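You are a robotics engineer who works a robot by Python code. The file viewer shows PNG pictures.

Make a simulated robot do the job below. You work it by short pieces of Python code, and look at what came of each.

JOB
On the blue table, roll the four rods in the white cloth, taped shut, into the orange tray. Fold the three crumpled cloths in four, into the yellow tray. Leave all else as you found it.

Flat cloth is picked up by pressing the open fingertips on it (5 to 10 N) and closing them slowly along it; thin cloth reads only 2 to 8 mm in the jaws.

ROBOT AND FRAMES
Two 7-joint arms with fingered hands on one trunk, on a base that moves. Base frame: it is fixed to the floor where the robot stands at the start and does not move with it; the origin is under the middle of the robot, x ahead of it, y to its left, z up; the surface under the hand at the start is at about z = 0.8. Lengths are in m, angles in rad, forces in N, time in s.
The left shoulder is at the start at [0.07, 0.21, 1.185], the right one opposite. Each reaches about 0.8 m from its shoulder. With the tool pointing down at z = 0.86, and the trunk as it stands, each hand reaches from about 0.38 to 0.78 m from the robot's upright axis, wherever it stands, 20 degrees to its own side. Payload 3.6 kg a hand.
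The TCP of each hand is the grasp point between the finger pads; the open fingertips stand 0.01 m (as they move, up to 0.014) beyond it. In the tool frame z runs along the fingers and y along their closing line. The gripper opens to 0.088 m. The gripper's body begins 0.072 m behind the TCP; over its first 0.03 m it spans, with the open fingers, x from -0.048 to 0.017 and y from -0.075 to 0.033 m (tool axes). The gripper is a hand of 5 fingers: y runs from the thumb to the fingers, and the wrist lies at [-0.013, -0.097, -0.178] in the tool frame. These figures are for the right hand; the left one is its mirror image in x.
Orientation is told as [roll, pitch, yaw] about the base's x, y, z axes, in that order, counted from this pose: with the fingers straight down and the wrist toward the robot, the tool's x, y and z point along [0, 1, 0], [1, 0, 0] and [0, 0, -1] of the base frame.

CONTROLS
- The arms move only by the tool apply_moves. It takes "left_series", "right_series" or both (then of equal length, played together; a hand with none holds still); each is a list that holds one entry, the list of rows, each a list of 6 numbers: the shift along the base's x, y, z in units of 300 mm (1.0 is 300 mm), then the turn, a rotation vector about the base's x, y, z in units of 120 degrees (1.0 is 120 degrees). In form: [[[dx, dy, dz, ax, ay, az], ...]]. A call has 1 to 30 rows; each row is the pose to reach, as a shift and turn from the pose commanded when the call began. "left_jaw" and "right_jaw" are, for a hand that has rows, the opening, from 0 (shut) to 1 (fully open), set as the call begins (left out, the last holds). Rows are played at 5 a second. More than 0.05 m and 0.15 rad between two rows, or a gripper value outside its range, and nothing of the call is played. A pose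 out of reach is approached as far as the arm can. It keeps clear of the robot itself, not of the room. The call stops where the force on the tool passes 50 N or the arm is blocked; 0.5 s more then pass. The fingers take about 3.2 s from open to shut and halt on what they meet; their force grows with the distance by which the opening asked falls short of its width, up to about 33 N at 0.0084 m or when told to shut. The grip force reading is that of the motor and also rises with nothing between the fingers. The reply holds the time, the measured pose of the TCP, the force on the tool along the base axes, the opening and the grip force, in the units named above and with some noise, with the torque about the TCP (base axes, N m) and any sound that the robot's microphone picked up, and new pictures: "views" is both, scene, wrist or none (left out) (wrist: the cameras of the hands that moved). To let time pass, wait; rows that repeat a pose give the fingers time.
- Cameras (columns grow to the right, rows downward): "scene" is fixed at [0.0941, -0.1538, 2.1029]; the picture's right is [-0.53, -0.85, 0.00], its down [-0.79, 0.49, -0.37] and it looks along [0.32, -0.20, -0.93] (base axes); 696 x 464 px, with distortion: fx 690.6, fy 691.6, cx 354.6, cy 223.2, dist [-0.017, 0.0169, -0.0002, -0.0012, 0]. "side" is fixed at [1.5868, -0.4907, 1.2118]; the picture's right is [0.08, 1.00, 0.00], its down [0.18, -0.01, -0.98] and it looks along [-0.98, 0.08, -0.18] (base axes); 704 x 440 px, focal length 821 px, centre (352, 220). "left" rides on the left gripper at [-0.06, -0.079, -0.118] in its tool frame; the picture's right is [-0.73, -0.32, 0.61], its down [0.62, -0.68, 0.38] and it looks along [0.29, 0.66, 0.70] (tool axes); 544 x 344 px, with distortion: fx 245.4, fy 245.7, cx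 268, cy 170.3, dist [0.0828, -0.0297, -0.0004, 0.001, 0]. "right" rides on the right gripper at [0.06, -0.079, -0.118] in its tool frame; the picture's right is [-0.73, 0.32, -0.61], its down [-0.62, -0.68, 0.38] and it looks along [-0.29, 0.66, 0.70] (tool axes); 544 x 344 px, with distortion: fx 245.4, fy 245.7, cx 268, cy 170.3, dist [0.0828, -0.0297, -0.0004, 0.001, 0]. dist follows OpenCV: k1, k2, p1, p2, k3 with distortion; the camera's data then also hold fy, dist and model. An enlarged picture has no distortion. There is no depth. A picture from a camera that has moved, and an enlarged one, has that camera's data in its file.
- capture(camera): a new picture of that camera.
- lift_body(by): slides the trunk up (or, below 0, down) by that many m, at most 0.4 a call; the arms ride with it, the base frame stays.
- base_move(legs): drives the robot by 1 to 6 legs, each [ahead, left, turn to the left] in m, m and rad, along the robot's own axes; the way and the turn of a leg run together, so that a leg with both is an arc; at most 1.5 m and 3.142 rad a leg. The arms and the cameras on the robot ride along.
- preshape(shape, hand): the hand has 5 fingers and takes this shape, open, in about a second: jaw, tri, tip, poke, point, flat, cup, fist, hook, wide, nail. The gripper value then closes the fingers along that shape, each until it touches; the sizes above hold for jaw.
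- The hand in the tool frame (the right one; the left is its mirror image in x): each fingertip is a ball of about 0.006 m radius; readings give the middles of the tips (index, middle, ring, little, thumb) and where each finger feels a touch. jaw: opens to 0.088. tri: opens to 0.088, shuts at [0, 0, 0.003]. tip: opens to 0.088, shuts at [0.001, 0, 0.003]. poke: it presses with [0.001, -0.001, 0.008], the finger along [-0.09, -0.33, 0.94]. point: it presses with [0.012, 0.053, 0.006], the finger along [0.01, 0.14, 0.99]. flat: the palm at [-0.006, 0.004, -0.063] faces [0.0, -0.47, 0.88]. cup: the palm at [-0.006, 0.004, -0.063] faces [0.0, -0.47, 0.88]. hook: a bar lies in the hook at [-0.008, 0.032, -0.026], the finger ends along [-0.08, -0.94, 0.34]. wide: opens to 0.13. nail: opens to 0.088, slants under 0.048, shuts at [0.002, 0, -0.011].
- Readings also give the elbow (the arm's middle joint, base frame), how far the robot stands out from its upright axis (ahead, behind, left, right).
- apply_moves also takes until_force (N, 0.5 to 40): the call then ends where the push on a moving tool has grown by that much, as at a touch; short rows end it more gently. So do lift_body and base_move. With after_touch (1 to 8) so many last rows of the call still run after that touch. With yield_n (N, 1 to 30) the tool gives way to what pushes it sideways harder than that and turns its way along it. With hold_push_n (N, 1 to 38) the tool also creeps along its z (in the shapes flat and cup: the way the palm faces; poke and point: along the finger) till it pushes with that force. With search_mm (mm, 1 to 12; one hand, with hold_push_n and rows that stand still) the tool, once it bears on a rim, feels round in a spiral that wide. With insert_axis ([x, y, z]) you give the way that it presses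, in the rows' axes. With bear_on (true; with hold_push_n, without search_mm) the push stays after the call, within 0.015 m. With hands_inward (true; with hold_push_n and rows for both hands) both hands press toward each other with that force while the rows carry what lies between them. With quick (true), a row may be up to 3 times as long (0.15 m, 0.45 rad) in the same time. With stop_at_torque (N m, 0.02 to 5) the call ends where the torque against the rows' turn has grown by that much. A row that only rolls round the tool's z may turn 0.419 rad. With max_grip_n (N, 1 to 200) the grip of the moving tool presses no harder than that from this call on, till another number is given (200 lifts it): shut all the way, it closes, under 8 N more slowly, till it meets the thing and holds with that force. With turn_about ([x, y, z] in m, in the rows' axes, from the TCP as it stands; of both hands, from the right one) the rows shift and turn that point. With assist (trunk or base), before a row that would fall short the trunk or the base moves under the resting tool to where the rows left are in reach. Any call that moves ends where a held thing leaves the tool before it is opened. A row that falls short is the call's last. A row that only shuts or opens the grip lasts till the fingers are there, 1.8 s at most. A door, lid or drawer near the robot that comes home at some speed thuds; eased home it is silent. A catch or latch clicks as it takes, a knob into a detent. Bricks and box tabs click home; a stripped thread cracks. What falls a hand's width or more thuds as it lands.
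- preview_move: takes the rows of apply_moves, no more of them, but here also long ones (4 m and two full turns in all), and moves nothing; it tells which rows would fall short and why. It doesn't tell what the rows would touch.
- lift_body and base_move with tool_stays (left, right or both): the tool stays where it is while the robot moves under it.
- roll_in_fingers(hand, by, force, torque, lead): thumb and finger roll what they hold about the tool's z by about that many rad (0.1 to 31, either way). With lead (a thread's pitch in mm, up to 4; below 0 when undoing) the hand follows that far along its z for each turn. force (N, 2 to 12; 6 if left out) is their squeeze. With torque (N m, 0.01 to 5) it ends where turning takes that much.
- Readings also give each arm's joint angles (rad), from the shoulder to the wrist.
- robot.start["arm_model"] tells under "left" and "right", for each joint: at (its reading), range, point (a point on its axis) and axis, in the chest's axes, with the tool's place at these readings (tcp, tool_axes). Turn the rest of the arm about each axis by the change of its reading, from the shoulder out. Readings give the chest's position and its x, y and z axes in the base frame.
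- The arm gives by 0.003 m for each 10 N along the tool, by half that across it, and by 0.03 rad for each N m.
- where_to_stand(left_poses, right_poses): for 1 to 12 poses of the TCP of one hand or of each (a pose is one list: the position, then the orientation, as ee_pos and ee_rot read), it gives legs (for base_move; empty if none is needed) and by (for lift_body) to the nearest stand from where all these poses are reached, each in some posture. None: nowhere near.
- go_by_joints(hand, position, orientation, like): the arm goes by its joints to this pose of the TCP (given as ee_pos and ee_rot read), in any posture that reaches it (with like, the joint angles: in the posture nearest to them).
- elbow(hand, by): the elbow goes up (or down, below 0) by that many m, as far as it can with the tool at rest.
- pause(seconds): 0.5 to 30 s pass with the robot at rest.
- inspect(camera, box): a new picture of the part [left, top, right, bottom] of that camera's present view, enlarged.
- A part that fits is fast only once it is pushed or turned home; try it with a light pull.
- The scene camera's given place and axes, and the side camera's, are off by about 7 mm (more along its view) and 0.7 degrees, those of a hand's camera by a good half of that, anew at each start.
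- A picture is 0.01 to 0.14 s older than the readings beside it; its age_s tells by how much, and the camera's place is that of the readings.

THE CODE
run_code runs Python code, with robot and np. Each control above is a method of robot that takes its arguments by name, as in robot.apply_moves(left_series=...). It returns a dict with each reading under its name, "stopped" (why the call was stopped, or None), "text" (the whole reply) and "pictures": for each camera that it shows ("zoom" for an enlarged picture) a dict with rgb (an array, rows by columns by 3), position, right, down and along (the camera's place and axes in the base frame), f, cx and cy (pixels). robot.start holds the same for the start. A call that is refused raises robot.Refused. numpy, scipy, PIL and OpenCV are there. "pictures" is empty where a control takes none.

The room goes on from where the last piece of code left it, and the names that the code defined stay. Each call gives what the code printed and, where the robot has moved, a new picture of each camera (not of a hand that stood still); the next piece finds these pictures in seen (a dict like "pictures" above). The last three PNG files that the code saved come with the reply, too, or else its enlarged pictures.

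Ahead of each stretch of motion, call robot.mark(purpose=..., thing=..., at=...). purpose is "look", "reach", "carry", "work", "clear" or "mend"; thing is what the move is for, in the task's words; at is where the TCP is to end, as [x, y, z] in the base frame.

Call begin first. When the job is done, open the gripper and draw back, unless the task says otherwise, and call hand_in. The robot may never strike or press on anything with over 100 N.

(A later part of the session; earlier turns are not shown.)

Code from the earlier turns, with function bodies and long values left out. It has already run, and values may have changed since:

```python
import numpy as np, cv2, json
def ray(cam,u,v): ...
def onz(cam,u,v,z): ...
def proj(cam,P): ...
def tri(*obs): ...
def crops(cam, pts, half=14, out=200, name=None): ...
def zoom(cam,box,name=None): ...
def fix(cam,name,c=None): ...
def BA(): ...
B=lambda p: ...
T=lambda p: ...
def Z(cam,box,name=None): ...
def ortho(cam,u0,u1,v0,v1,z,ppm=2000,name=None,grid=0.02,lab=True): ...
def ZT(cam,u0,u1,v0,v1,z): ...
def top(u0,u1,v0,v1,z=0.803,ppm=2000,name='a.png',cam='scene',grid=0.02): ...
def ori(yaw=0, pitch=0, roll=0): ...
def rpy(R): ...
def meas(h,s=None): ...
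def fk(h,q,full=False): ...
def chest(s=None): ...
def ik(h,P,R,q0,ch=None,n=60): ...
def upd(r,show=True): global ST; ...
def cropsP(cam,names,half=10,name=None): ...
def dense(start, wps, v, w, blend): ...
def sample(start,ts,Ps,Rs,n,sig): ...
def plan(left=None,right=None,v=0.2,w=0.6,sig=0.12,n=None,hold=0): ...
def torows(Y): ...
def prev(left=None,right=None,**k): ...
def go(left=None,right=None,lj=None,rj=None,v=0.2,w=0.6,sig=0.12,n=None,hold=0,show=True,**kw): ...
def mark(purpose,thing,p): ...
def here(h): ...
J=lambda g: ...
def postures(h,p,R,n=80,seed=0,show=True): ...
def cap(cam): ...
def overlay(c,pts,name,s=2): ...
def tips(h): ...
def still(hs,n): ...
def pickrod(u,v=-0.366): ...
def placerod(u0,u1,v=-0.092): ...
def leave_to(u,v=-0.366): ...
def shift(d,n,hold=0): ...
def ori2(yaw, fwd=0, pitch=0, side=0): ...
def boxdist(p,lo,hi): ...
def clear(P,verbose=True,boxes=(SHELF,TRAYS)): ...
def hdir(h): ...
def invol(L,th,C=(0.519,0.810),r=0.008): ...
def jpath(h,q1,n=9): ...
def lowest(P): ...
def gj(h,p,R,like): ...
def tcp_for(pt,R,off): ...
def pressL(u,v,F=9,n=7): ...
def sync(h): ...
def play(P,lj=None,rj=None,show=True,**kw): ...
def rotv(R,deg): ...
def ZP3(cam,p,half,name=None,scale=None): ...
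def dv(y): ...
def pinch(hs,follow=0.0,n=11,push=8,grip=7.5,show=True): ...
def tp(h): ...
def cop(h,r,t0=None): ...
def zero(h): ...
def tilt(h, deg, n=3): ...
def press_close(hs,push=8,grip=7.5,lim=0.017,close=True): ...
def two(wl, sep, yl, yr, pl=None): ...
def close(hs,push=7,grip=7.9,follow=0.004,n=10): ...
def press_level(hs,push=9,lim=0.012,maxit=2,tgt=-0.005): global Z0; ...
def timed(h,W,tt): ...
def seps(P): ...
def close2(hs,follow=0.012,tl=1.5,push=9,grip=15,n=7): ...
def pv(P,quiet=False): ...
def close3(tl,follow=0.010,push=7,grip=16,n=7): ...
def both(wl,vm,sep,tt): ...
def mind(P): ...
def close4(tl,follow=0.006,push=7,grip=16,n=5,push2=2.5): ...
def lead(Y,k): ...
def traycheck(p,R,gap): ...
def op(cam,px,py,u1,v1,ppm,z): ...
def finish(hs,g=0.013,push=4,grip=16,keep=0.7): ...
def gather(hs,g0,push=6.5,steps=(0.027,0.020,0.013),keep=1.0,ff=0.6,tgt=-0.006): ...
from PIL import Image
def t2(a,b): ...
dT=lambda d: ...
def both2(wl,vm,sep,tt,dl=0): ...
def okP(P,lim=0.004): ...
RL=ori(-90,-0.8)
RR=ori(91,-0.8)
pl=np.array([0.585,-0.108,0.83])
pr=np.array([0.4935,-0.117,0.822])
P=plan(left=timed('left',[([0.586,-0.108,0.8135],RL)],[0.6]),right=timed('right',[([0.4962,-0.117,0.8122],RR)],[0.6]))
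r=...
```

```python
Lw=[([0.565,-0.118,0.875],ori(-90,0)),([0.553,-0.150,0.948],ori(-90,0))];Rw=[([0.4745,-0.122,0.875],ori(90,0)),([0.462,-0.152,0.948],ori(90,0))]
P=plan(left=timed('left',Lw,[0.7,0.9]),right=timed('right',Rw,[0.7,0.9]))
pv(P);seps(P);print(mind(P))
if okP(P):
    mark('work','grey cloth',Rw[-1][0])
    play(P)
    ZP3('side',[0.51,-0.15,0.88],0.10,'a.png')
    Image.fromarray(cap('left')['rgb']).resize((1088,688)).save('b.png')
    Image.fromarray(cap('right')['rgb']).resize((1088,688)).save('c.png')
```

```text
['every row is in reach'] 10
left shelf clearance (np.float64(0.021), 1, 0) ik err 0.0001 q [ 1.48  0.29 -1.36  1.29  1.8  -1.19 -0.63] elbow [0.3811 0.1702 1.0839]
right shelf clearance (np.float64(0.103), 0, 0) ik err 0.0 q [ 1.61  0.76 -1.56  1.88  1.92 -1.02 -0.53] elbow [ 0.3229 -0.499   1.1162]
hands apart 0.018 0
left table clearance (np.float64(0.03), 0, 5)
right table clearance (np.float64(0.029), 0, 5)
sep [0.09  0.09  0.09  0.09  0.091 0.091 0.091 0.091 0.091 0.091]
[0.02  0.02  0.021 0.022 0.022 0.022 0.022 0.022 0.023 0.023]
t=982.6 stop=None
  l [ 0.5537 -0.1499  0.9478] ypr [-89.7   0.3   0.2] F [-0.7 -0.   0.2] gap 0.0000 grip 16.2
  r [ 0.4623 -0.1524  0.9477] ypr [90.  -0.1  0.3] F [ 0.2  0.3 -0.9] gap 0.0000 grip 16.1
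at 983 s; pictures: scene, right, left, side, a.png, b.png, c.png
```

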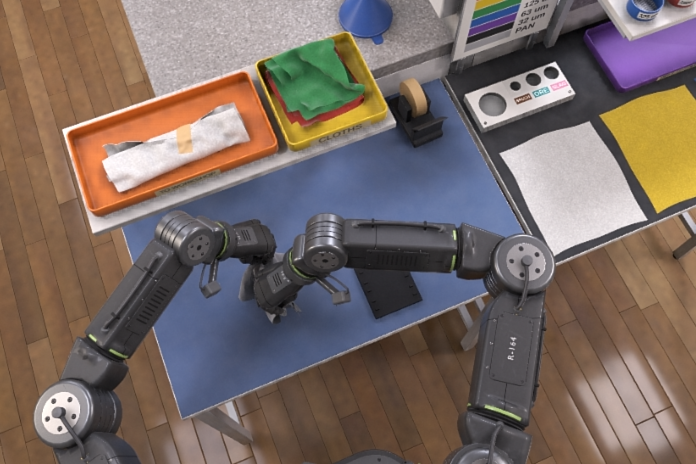

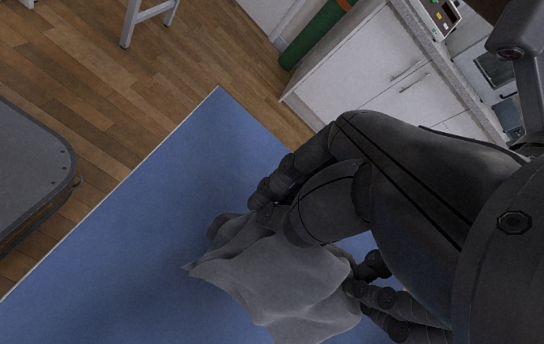

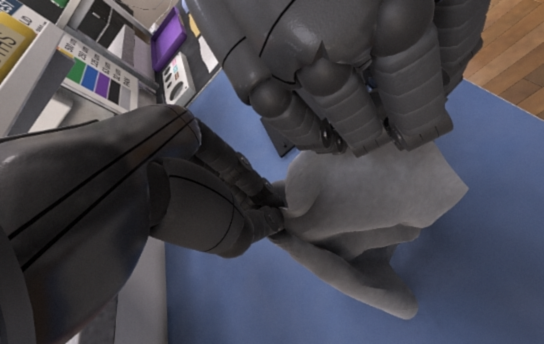

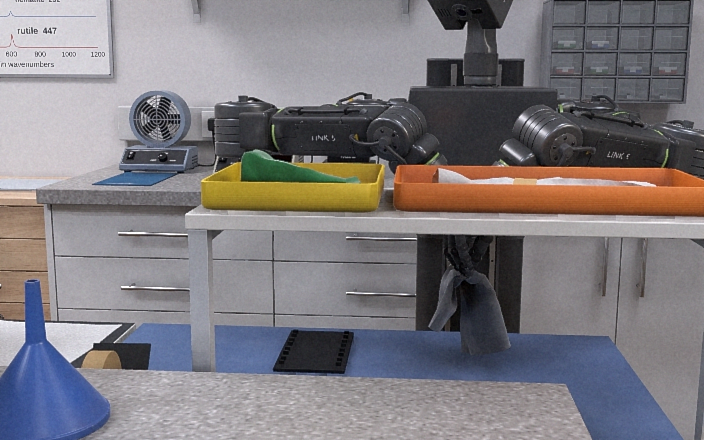

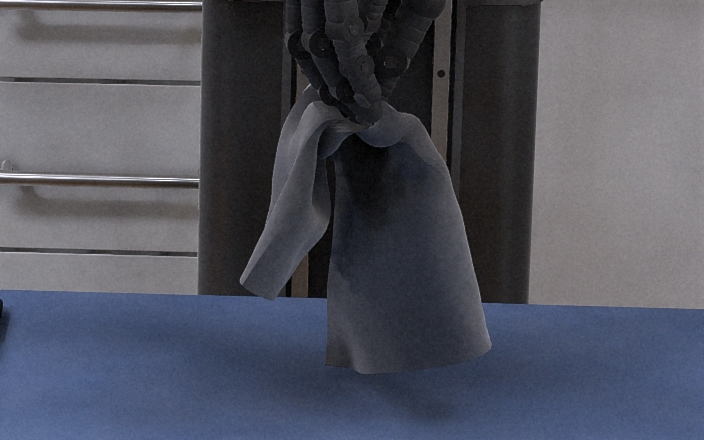

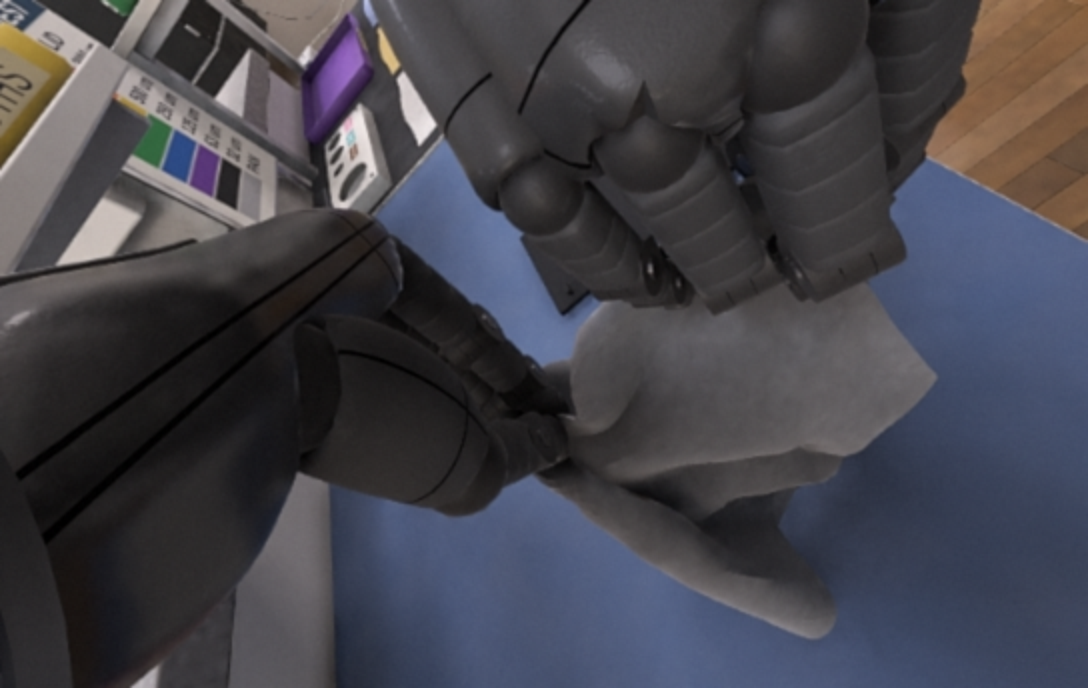

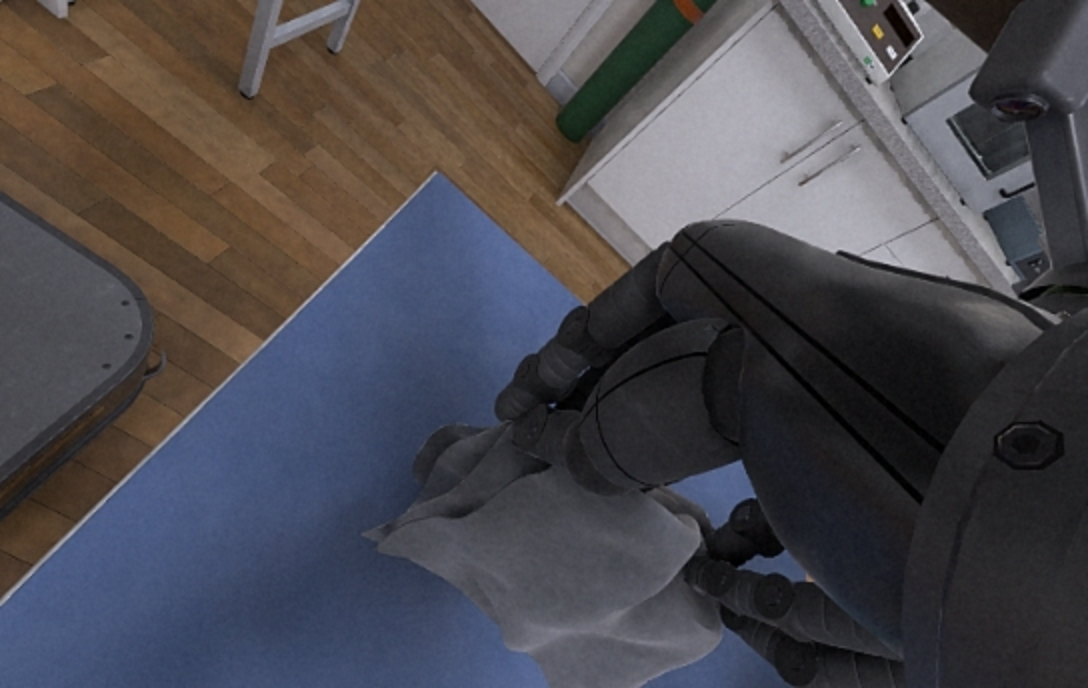

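```python
wl=[(-0.135,0.933,0),(-0.085,0.900,4),(-0.025,0.872,6),(0.005,0.866,6)]
tt=[0.45,0.65,0.7,0.45]
Lw=[([0.5535,v+0.001,z],ori(-90,-p)) for v,z,p in wl];Rw=[([0.4622,v-0.001,z],ori(90,p)) for v,z,p in wl]
P=plan(left=timed('left',Lw,tt),right=timed('right',Rw,tt))
pv(P);print(mind(P));seps(P)
if okP(P):
    mark('work','grey cloth',Rw[-1][0])
    play(P)
    ZP3('side',[0.51,-0.04,0.845],0.08,'a.png')
    top(0.40,0.64,-0.16,0.08,z=0.806,ppm=3200,name='b.png')
    Image.fromarray(cap('right')['rgb']).resize((1088,688)).save('c.png')
```

```text
['every row is in reach'] 14
left shelf clearance (np.float64(0.04), 6, 0) ik err 0.0002 q [ 1.24  0.69 -1.28  1.42  1.92 -1.15 -1.01] elbow [0.3227 0.2835 1.0298]
right shelf clearance (np.float64(0.132), 13, 0) ik err 0.0002 q [ 1.54  0.22 -1.7   1.57  1.68 -0.91 -0.27] elbow [ 0.385  -0.3493  1.0935]
hands apart 0.019 0
left table clearance (np.float64(0.065), 13, 5)
right table clearance (np.float64(0.057), 13, 5)
[0.023 0.023 0.023 0.023 0.023 0.023 0.023 0.023 0.023 0.023 0.023 0.023 0.023 0.023]
sep [0.091 0.091 0.091 0.091 0.091 0.091 0.091 0.091 0.091 0.091 0.091 0.091 0.091 0.091]
t=986.9 stop=None
  l [0.5538 0.0068 0.8657] ypr [-89.8  -5.6   0. ] F [-1.  -1.1  0.3] gap 0.0000 grip 15.8
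  r [0.4626 0.0043 0.8666] ypr [89.9  5.7  0.3] F [ 0.4 -0.7 -0.4] gap 0.0000 grip 16.2
at 987 s; pictures: scene, right, left, side, a.png, b.png, c.png
```

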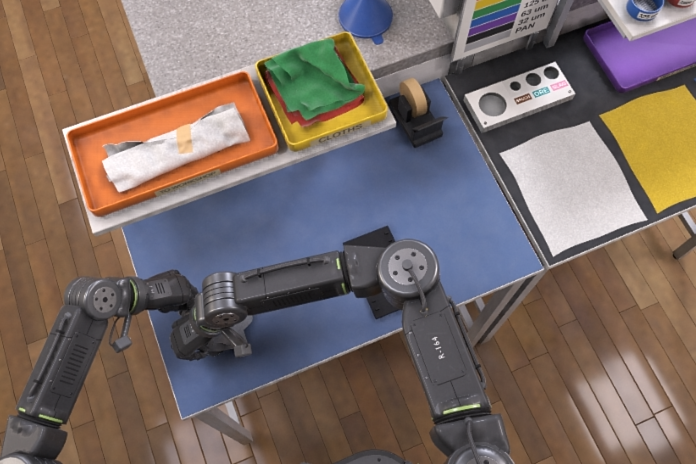

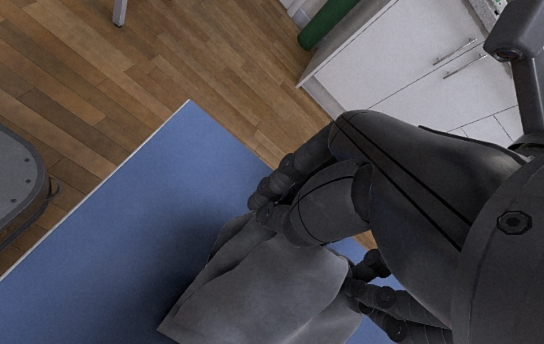

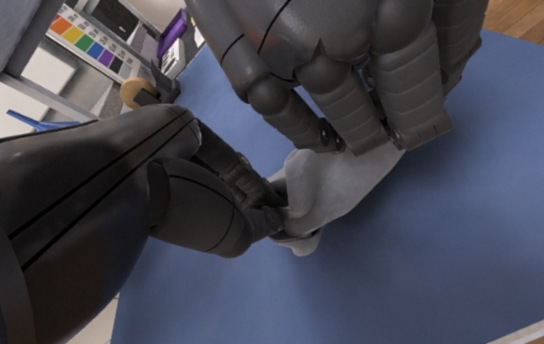

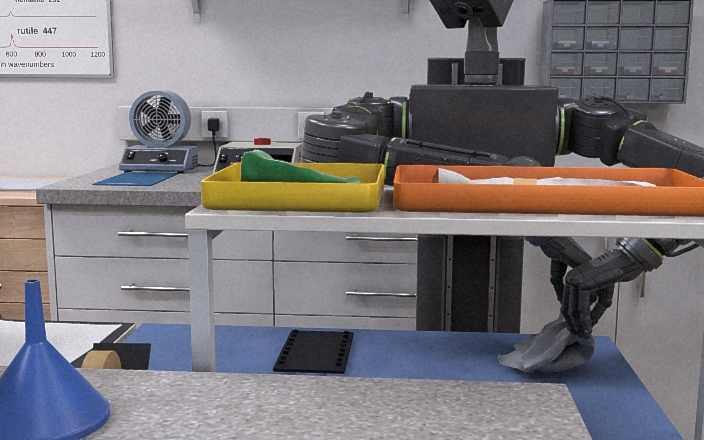

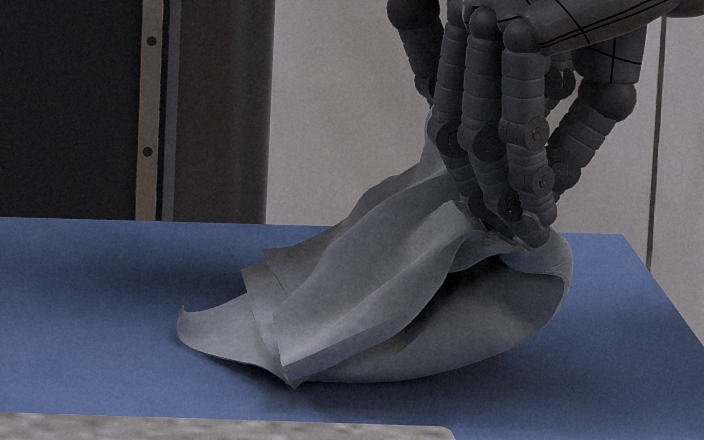

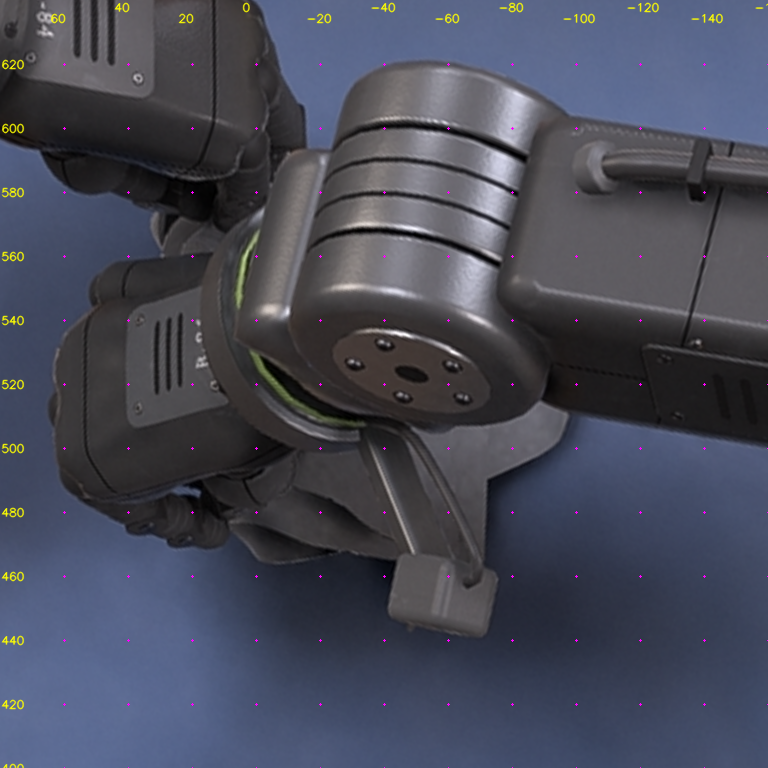

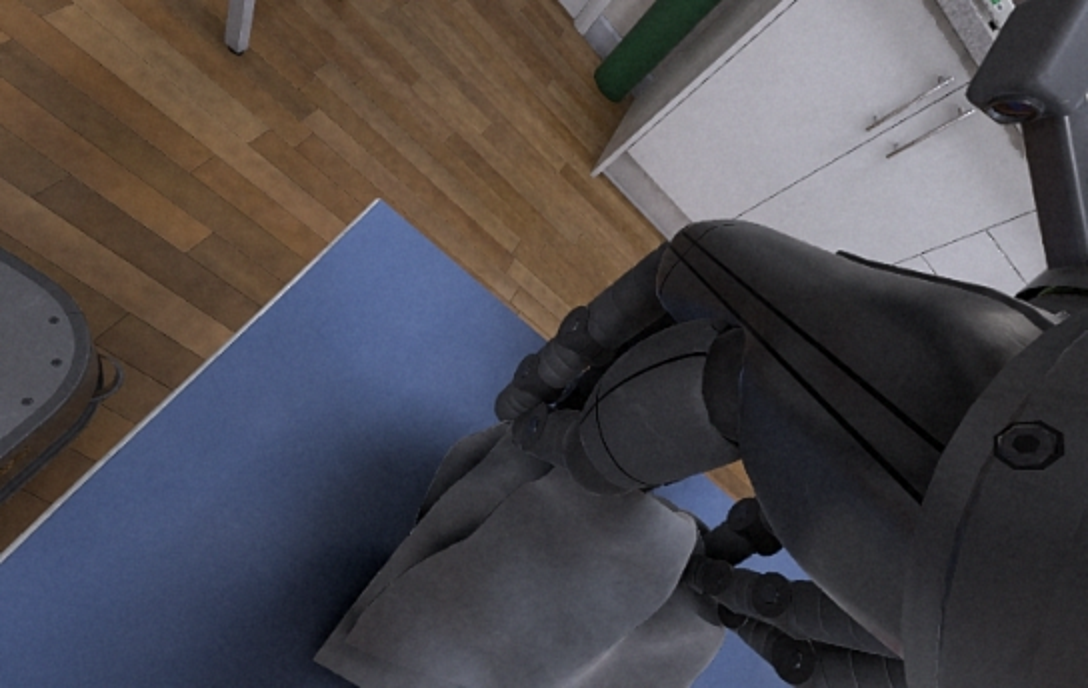

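```python
ZP3('left',[0.52,-0.01,0.82],0.07,'a.png')
ZP3('side',[0.52,-0.05,0.82],0.05,'b.png')
ZP3('scene',[0.50,-0.06,0.81],0.07,'c.png')
```

```text
at 987 s; pictures: a.png, b.png, c.png
```

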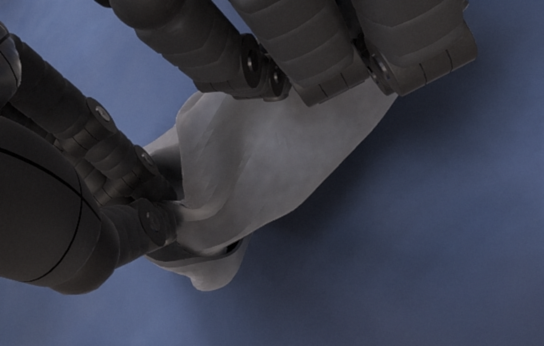

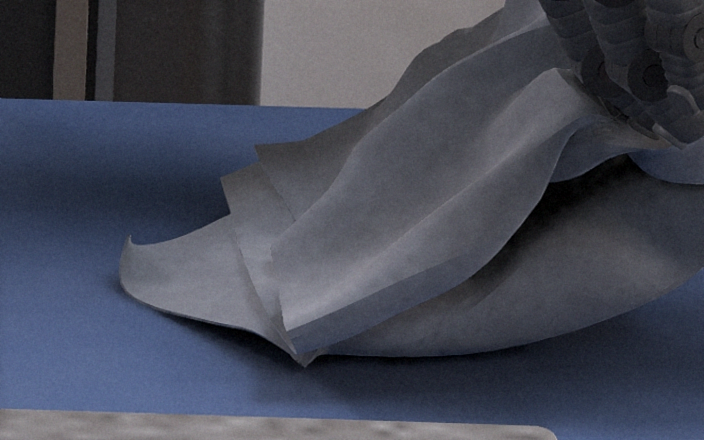

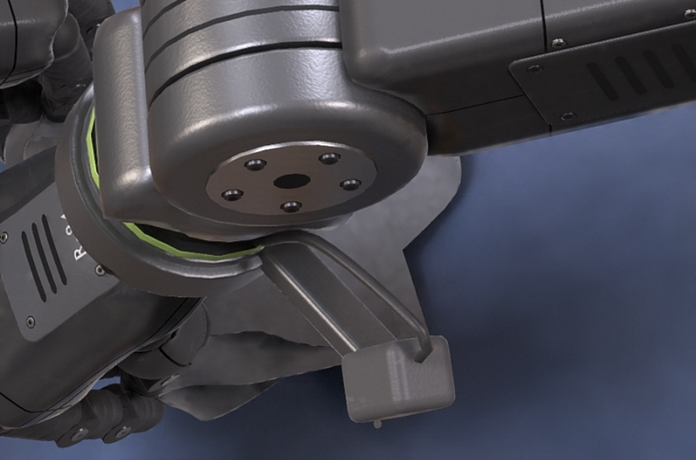

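```python
Lw=[([0.554,-0.03,0.90],ori(-90,-3)),([0.556,-0.085,0.955],ori(-90,0)),([0.558,-0.11,0.958],ori(-90,0))]
Rw=[([0.462,-0.032,0.90],ori(90,3)),([0.459,-0.087,0.955],ori(90,0)),([0.457,-0.112,0.958],ori(90,0))]
tt=[0.55,0.75,0.5]
P=plan(left=timed('left',Lw,tt),right=timed('right',Rw,tt))
pv(P);seps(P)
if okP(P):
    mark('mend','grey cloth',Rw[-1][0])
    play(P)
    ZP3('side',[0.51,-0.11,0.885],0.10,'a.png')
    Image.fromarray(cap('left')['rgb']).resize((1088,688)).save('b.png')
    Image.fromarray(cap('right')['rgb']).resize((1088,688)).save('c.png')
```

```text
['every row is in reach'] 11
left shelf clearance (np.float64(0.04), 3, 0) ik err 0.0002 q [ 1.48  0.38 -1.32  1.32  1.82 -1.24 -0.68] elbow [0.3744 0.1983 1.0864]
right shelf clearance (np.float64(0.132), 2, 0) ik err 0.0002 q [ 1.62  0.65 -1.55  1.86  1.88 -1.01 -0.42] elbow [ 0.3411 -0.4715  1.124 ]
hands apart 0.02 0
left table clearance (np.float64(0.068), 0, 5)
right table clearance (np.float64(0.06), 0, 5)
sep [0.091 0.092 0.092 0.093 0.094 0.095 0.096 0.098 0.099 0.101 0.101]
t=990.2 stop=None
  l [ 0.5579 -0.1092  0.957 ] ypr [-89.8   0.   -0.1] F [-1.3 -0.4 -0.1] gap 0.0000 grip 16.2
  r [ 0.4575 -0.1115  0.9578] ypr [89.9  0.2  0.4] F [-0.1  0.2 -0.4] gap 0.0000 grip 15.6
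at 991 s; pictures: scene, right, left, side, a.png, b.png, c.png
```

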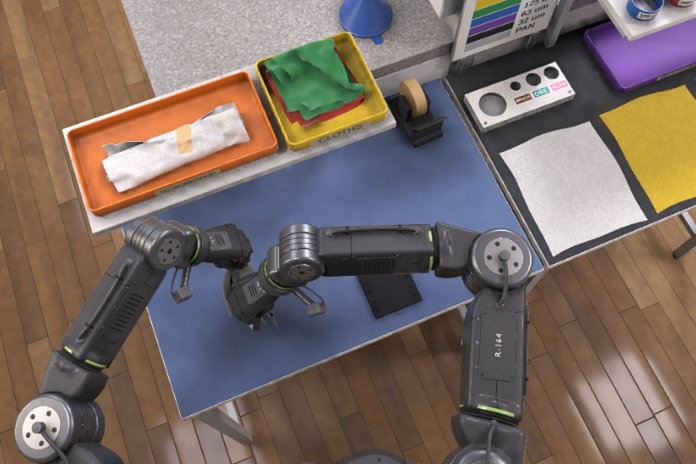

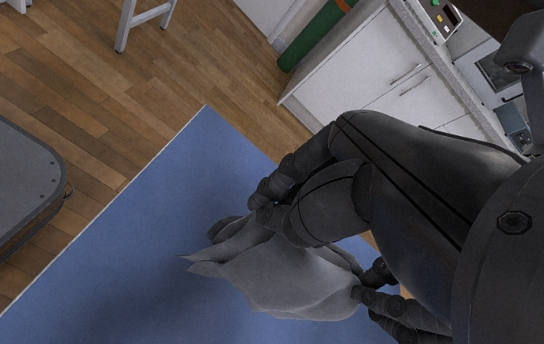

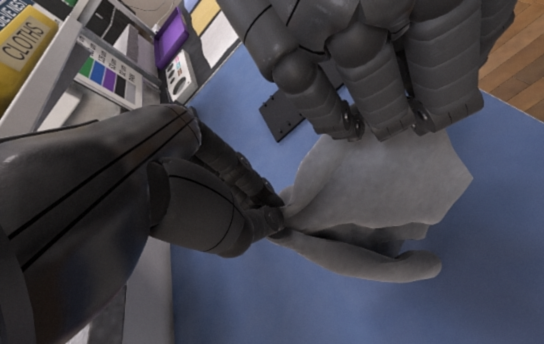

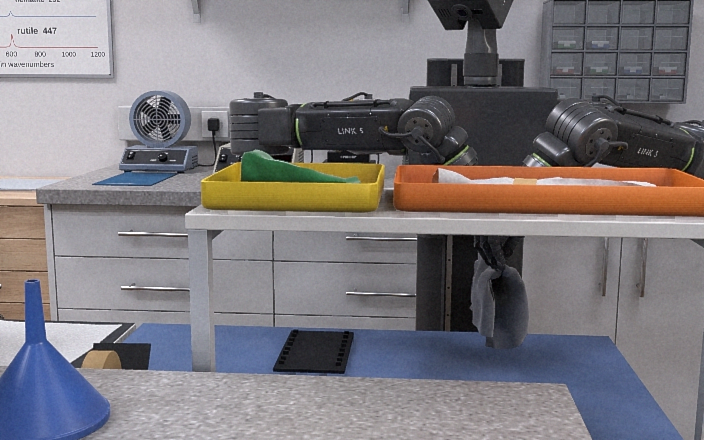

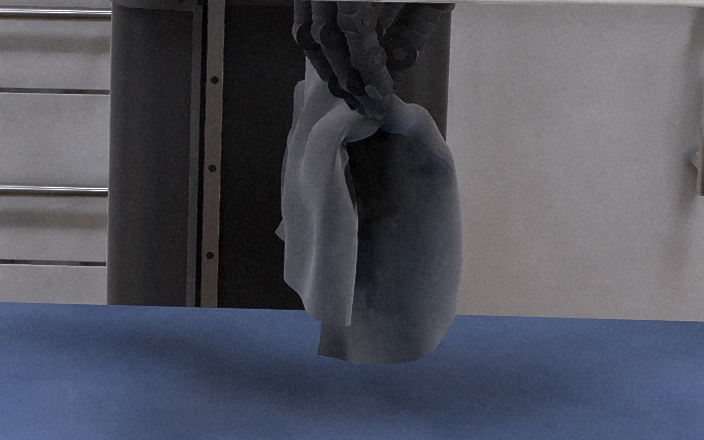

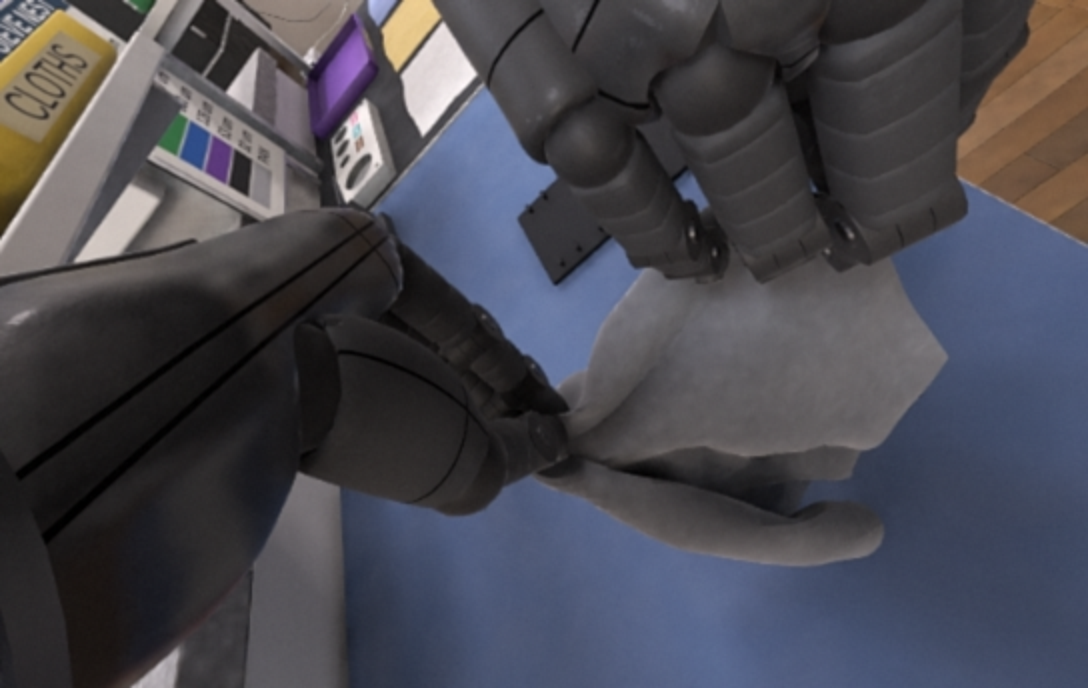

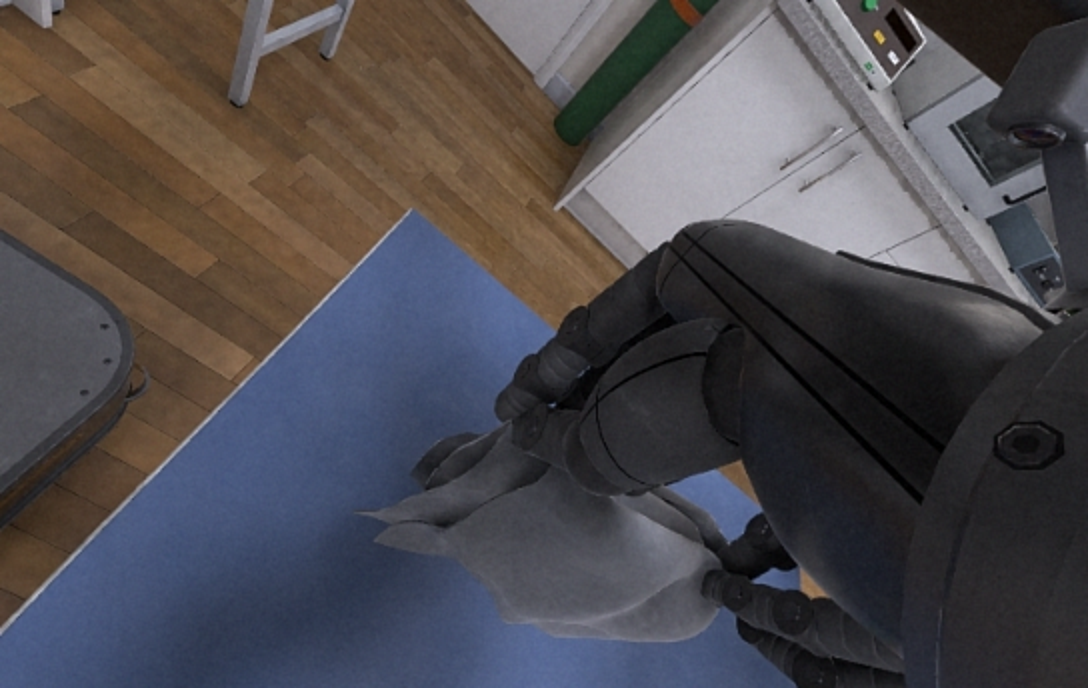

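```python
wl=[(-0.075,0.952,0),(-0.082,0.930,0),(-0.104,0.908,3),(-0.152,0.870,6),(-0.190,0.842,6)]
tt=[0.6,0.45,0.45,0.7,0.6]
Lw=[([0.560,v+0.001,z],ori(-90,p)) for v,z,p in wl];Rw=[([0.459,v-0.001,z],ori(90,-p)) for v,z,p in wl]
P=plan(left=timed('left',Lw,tt),right=timed('right',Rw,tt))
pv(P);print(mind(P));seps(P)
if okP(P):
    mark('work','grey cloth',Rw[-1][0])
    play(P)
    ZP3('side',[0.51,-0.14,0.835],0.08,'a.png')
    top(0.40,0.64,-0.26,-0.02,z=0.808,ppm=3200,name='b.png')
    Image.fromarray(cap('left')['rgb']).resize((1088,688)).save('c.png')
```

```text
['every row is in reach'] 16
left shelf clearance (np.float64(0.034), 11, 0) ik err 0.0001 q [ 1.36  0.09 -1.46  1.05  1.68 -1.11 -0.7 ] elbow [0.3812 0.1098 1.0428]
right shelf clearance (np.float64(0.135), 8, 0) ik err 0.0002 q [ 1.33  0.89 -1.58  1.86  1.9  -0.84 -0.82] elbow [ 0.2892 -0.53    1.0551]
hands apart 0.029 0
left table clearance (np.float64(0.033), 15, 5)
right table clearance (np.float64(0.041), 15, 5)
[0.032 0.032 0.032 0.032 0.032 0.032 0.032 0.032 0.032 0.032 0.032 0.032 0.032 0.032 0.032 0.032]
sep [0.101 0.101 0.101 0.101 0.101 0.101 0.101 0.101 0.101 0.101 0.101 0.101 0.101 0.101 0.101 0.101]
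t=994.8 stop=None
  l [ 0.5605 -0.1897  0.8423] ypr [-89.9   5.9  -0.1] F [-1.6  0.   0.4] gap 0.0000 grip 15.6
  r [ 0.4595 -0.1908  0.8421] ypr [89.9 -5.9  0.7] F [-0.2  0.5 -0.6] gap 0.0000 grip 16.1
at 995 s; pictures: scene, right, left, side, a.png, b.png, c.png
```

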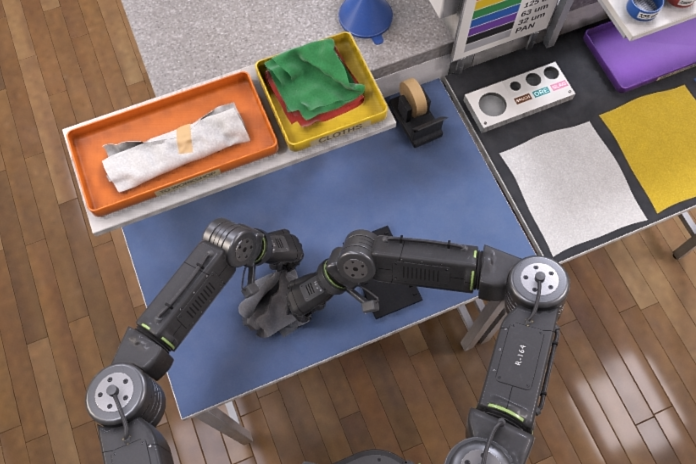

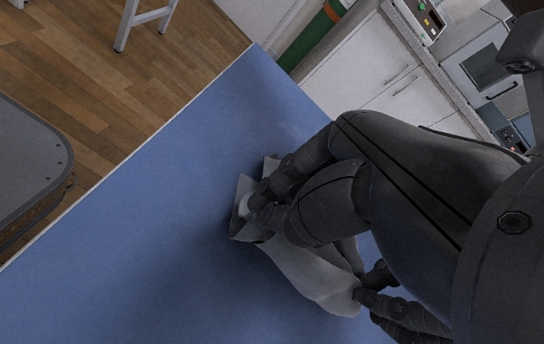

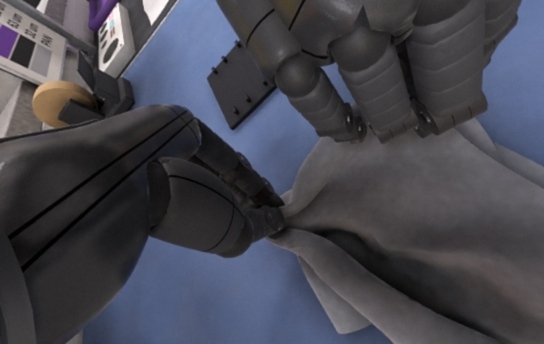

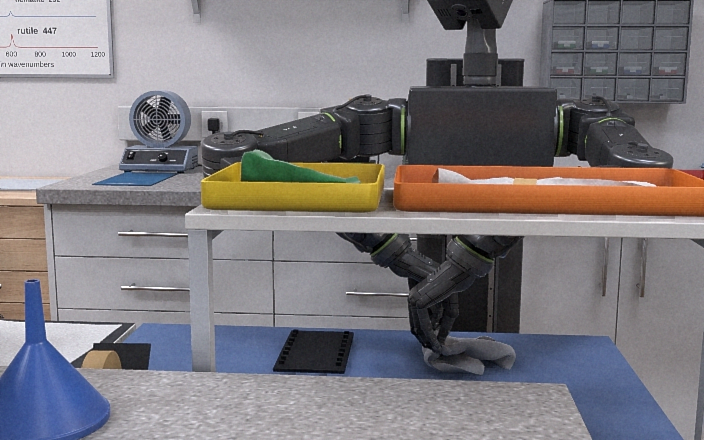

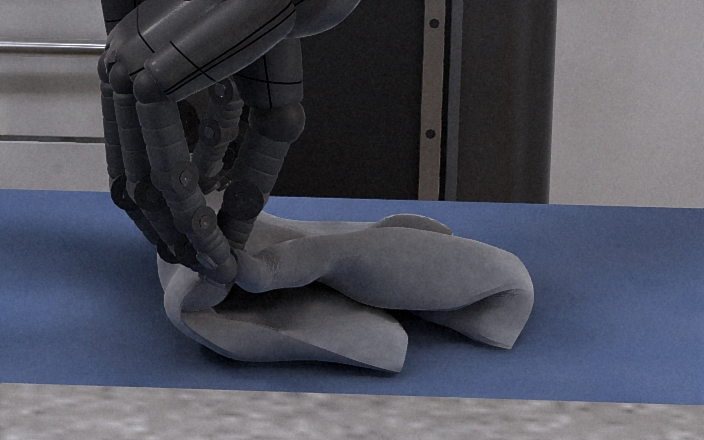

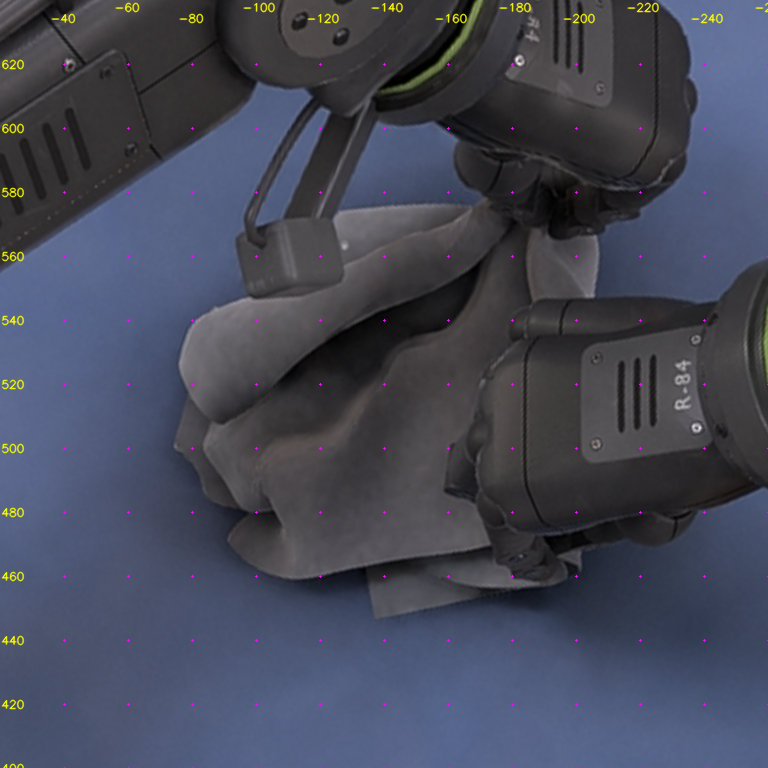

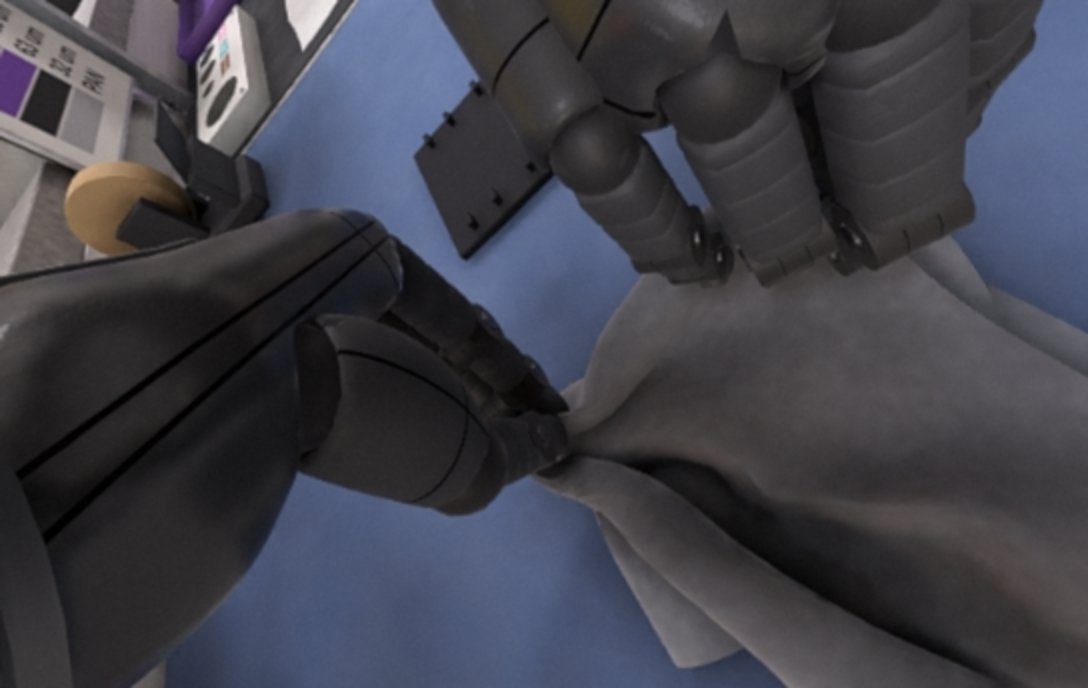

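```python
Lw=[([0.560,-0.207,0.828],ori(-90,4)),([0.560,-0.212,0.819],ori(-90,3))];Rw=[([0.459,-0.210,0.828],ori(90,-4)),([0.459,-0.216,0.818],ori(90,-3))]
P=plan(left=timed('left',Lw,[0.45,0.35]),right=timed('right',Rw,[0.45,0.35]))
if okP(P):
    mark('work','grey cloth',Rw[-1][0]);play(P,show=False)
    Lw=[([0.560,-0.212,0.862],ori(-90,0)),([0.555,-0.12,0.895],ori(-88,0)),([0.53,-0.01,0.885],ori(-85,0))]
    Rw=[([0.459,-0.216,0.86],ori(90,0)),([0.465,-0.24,0.88],ori(89,0)),([0.47,-0.262,0.885],ori(86,0))]
    P=plan(left=timed('left',Lw,[0.5,0.6,0.7]),right=timed('right',Rw,[0.5,0.75,0.5]))
    P={h:lead(Y,3) for h,Y in P.items()}
    if okP(P):
        mark('clear','grey cloth',Rw[-1][0])
        play(P,lj=J(0.025),rj=J(0.025))
        ZP3('side',[0.51,-0.15,0.825],0.075,'a.png')
        cs=top(0.41,0.62,-0.26,-0.05,z=0.808,ppm=3800,name='b.png')
        cl_=ZP3('left',[0.51,-0.13,0.81],0.085,'c.png')
```

```text
t=1000.3 stop=None
  l [ 0.5304 -0.0098  0.8856] ypr [-84.9   0.    0.2] F [-0.9 -0.2 -0.4] gap 0.0262 grip 0.1
  r [ 0.47   -0.2621  0.885 ] ypr [85.7 -0.2  0.4] F [-0.4  0.4 -0.4] gap 0.0253 grip 0.1
at 1000 s; pictures: scene, right, left, side, a.png, b.png, c.png
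```

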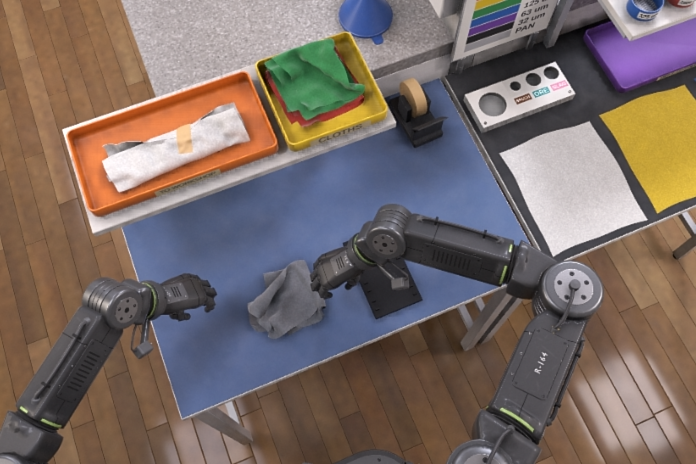

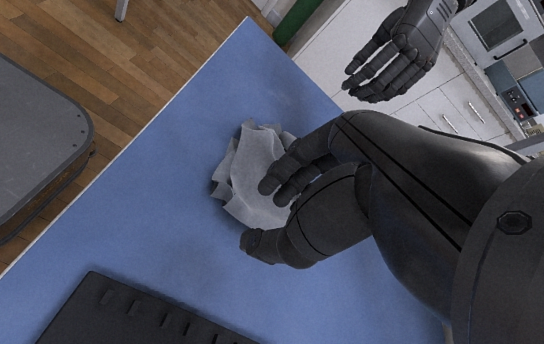

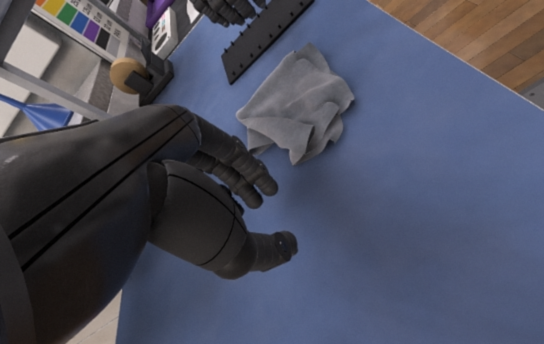

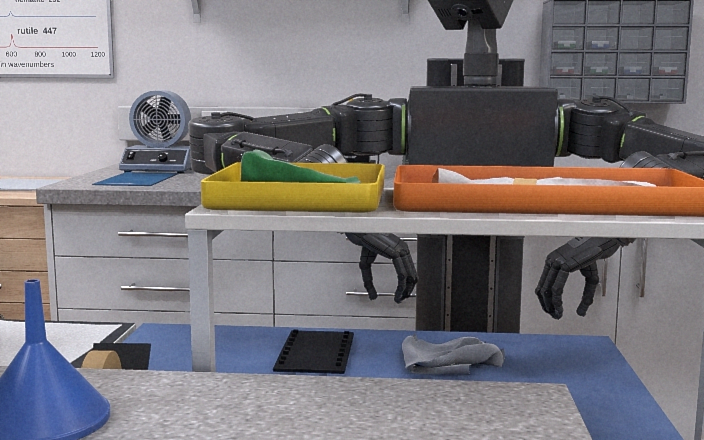

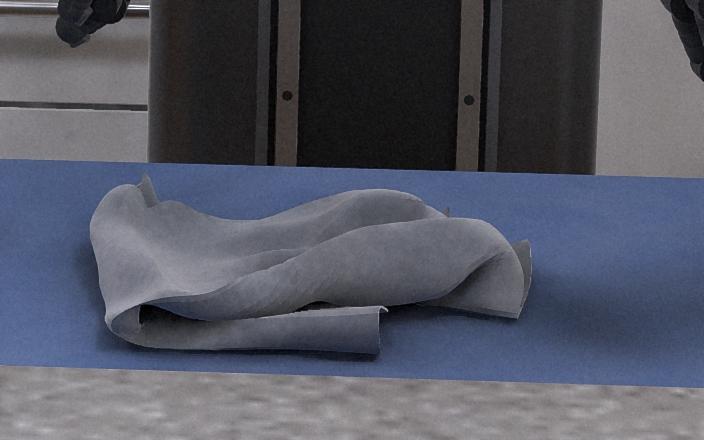

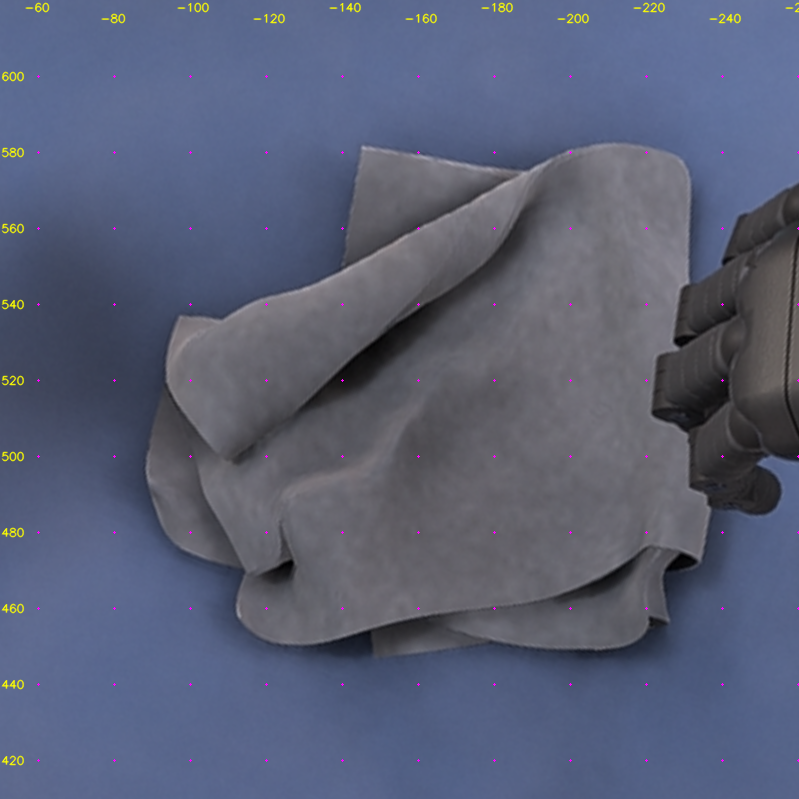

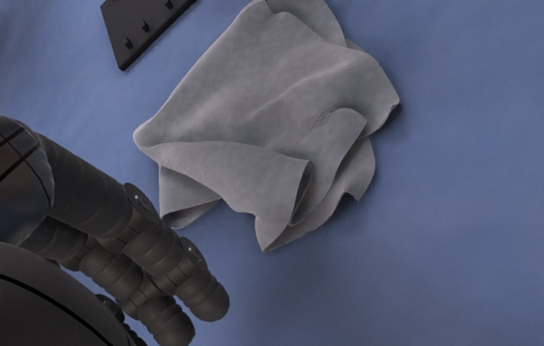

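```python
RL=ori(-12,-28);g=0.07;offT=(0,-0.041,0.002)
pts=[[0.478,-0.105,0.862],[0.486,-0.128,0.835],[0.489,-0.129,0.8175]]
pts2=[[0.52,-0.122,0.8155],[0.548,-0.116,0.814],[0.572,-0.114,0.8125]]
W=[(tcp_for(p,RL,offT),RL,s) for p,s in zip(pts,[0.14,0.08,0.04])]
W2=[(tcp_for(p,RL,offT),RL,0.05) for p in pts2]
P=plan(left=W,right=[([0.48,-0.285,0.89],ori(86,0))],v=0.12,w=0.7)
pv(P);print(mind(P))
pv(plan(left=W+W2,right=[([0.48,-0.285,0.89],ori(86,0))],v=0.12,w=0.7))
if okP(P):
    mark('mend','grey cloth',W[-1][0])
    play(P,lj=J(g))
    print(tp('left'))
    ZP3('side',[0.51,-0.14,0.83],0.075,'a.png')
    Image.fromarray(cap('left')['rgb']).resize((1088,688)).save('b.png')
    ZP3('right',[0.51,-0.14,0.82],0.075,'c.png')
```

```text
['every row is in reach'] 16
left shelf clearance (np.float64(0.078), 0, 0) ik err 0.0002 q [ 0.65  0.31 -1.13  1.97 -0.23 -1.32  1.05] elbow [0.2699 0.1788 0.8738]
right shelf clearance (np.float64(0.121), 15, 0) ik err 0.0001 q [ 1.46  1.05 -1.55  1.81  1.98 -1.06 -0.88] elbow [ 0.2557 -0.5622  1.0877]
hands apart 0.064 13
left table clearance (np.float64(0.049), 15, 5)
right table clearance (np.float64(0.08), 0, 5)
[0.162 0.155 0.147 0.14  0.133 0.127 0.122 0.117 0.113 0.108 0.102 0.096 0.09  0.088 0.088 0.089]
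['every row is in reach'] 25
left shelf clearance (np.float64(0.078), 0, 0) ik err 0.0012 q [ 0.81  0.32 -1.14  1.7  -0.09 -1.11  1.09] elbow [0.3047 0.1811 0.9084]
right shelf clearance (np.float64(0.121), 24, 0) ik err 0.0001 q [ 1.46  1.05 -1.55  1.81  1.98 -1.06 -0.88] elbow [ 0.2557 -0.5622  1.0877]
hands apart 0.048 24
left table clearance (np.float64(0.044), 24, 5)
right table clearance (np.float64(0.08), 0, 5)
t=1004.3 stop=None
  l [ 0.5236 -0.1363  0.8385] ypr [-11.8 -27.9   0. ] F [-0.2 -0.8 -0.4] gap 0.0694 grip 0.0
  r [ 0.4799 -0.2848  0.8899] ypr [85.7 -0.2  0.4] F [-0.1  0.4 -0.2] gap 0.0253 grip 0.0
[[ 0.5599 -0.1488  0.8546]
 [ 0.5618 -0.1353  0.8555]
 [ 0.5636 -0.1213  0.8578]
 [ 0.5616 -0.1067  0.87  ]
 [ 0.4887 -0.1287  0.8166]]
at 1004 s; pictures: scene, right, left, side, a.png, b.png, c.png
```

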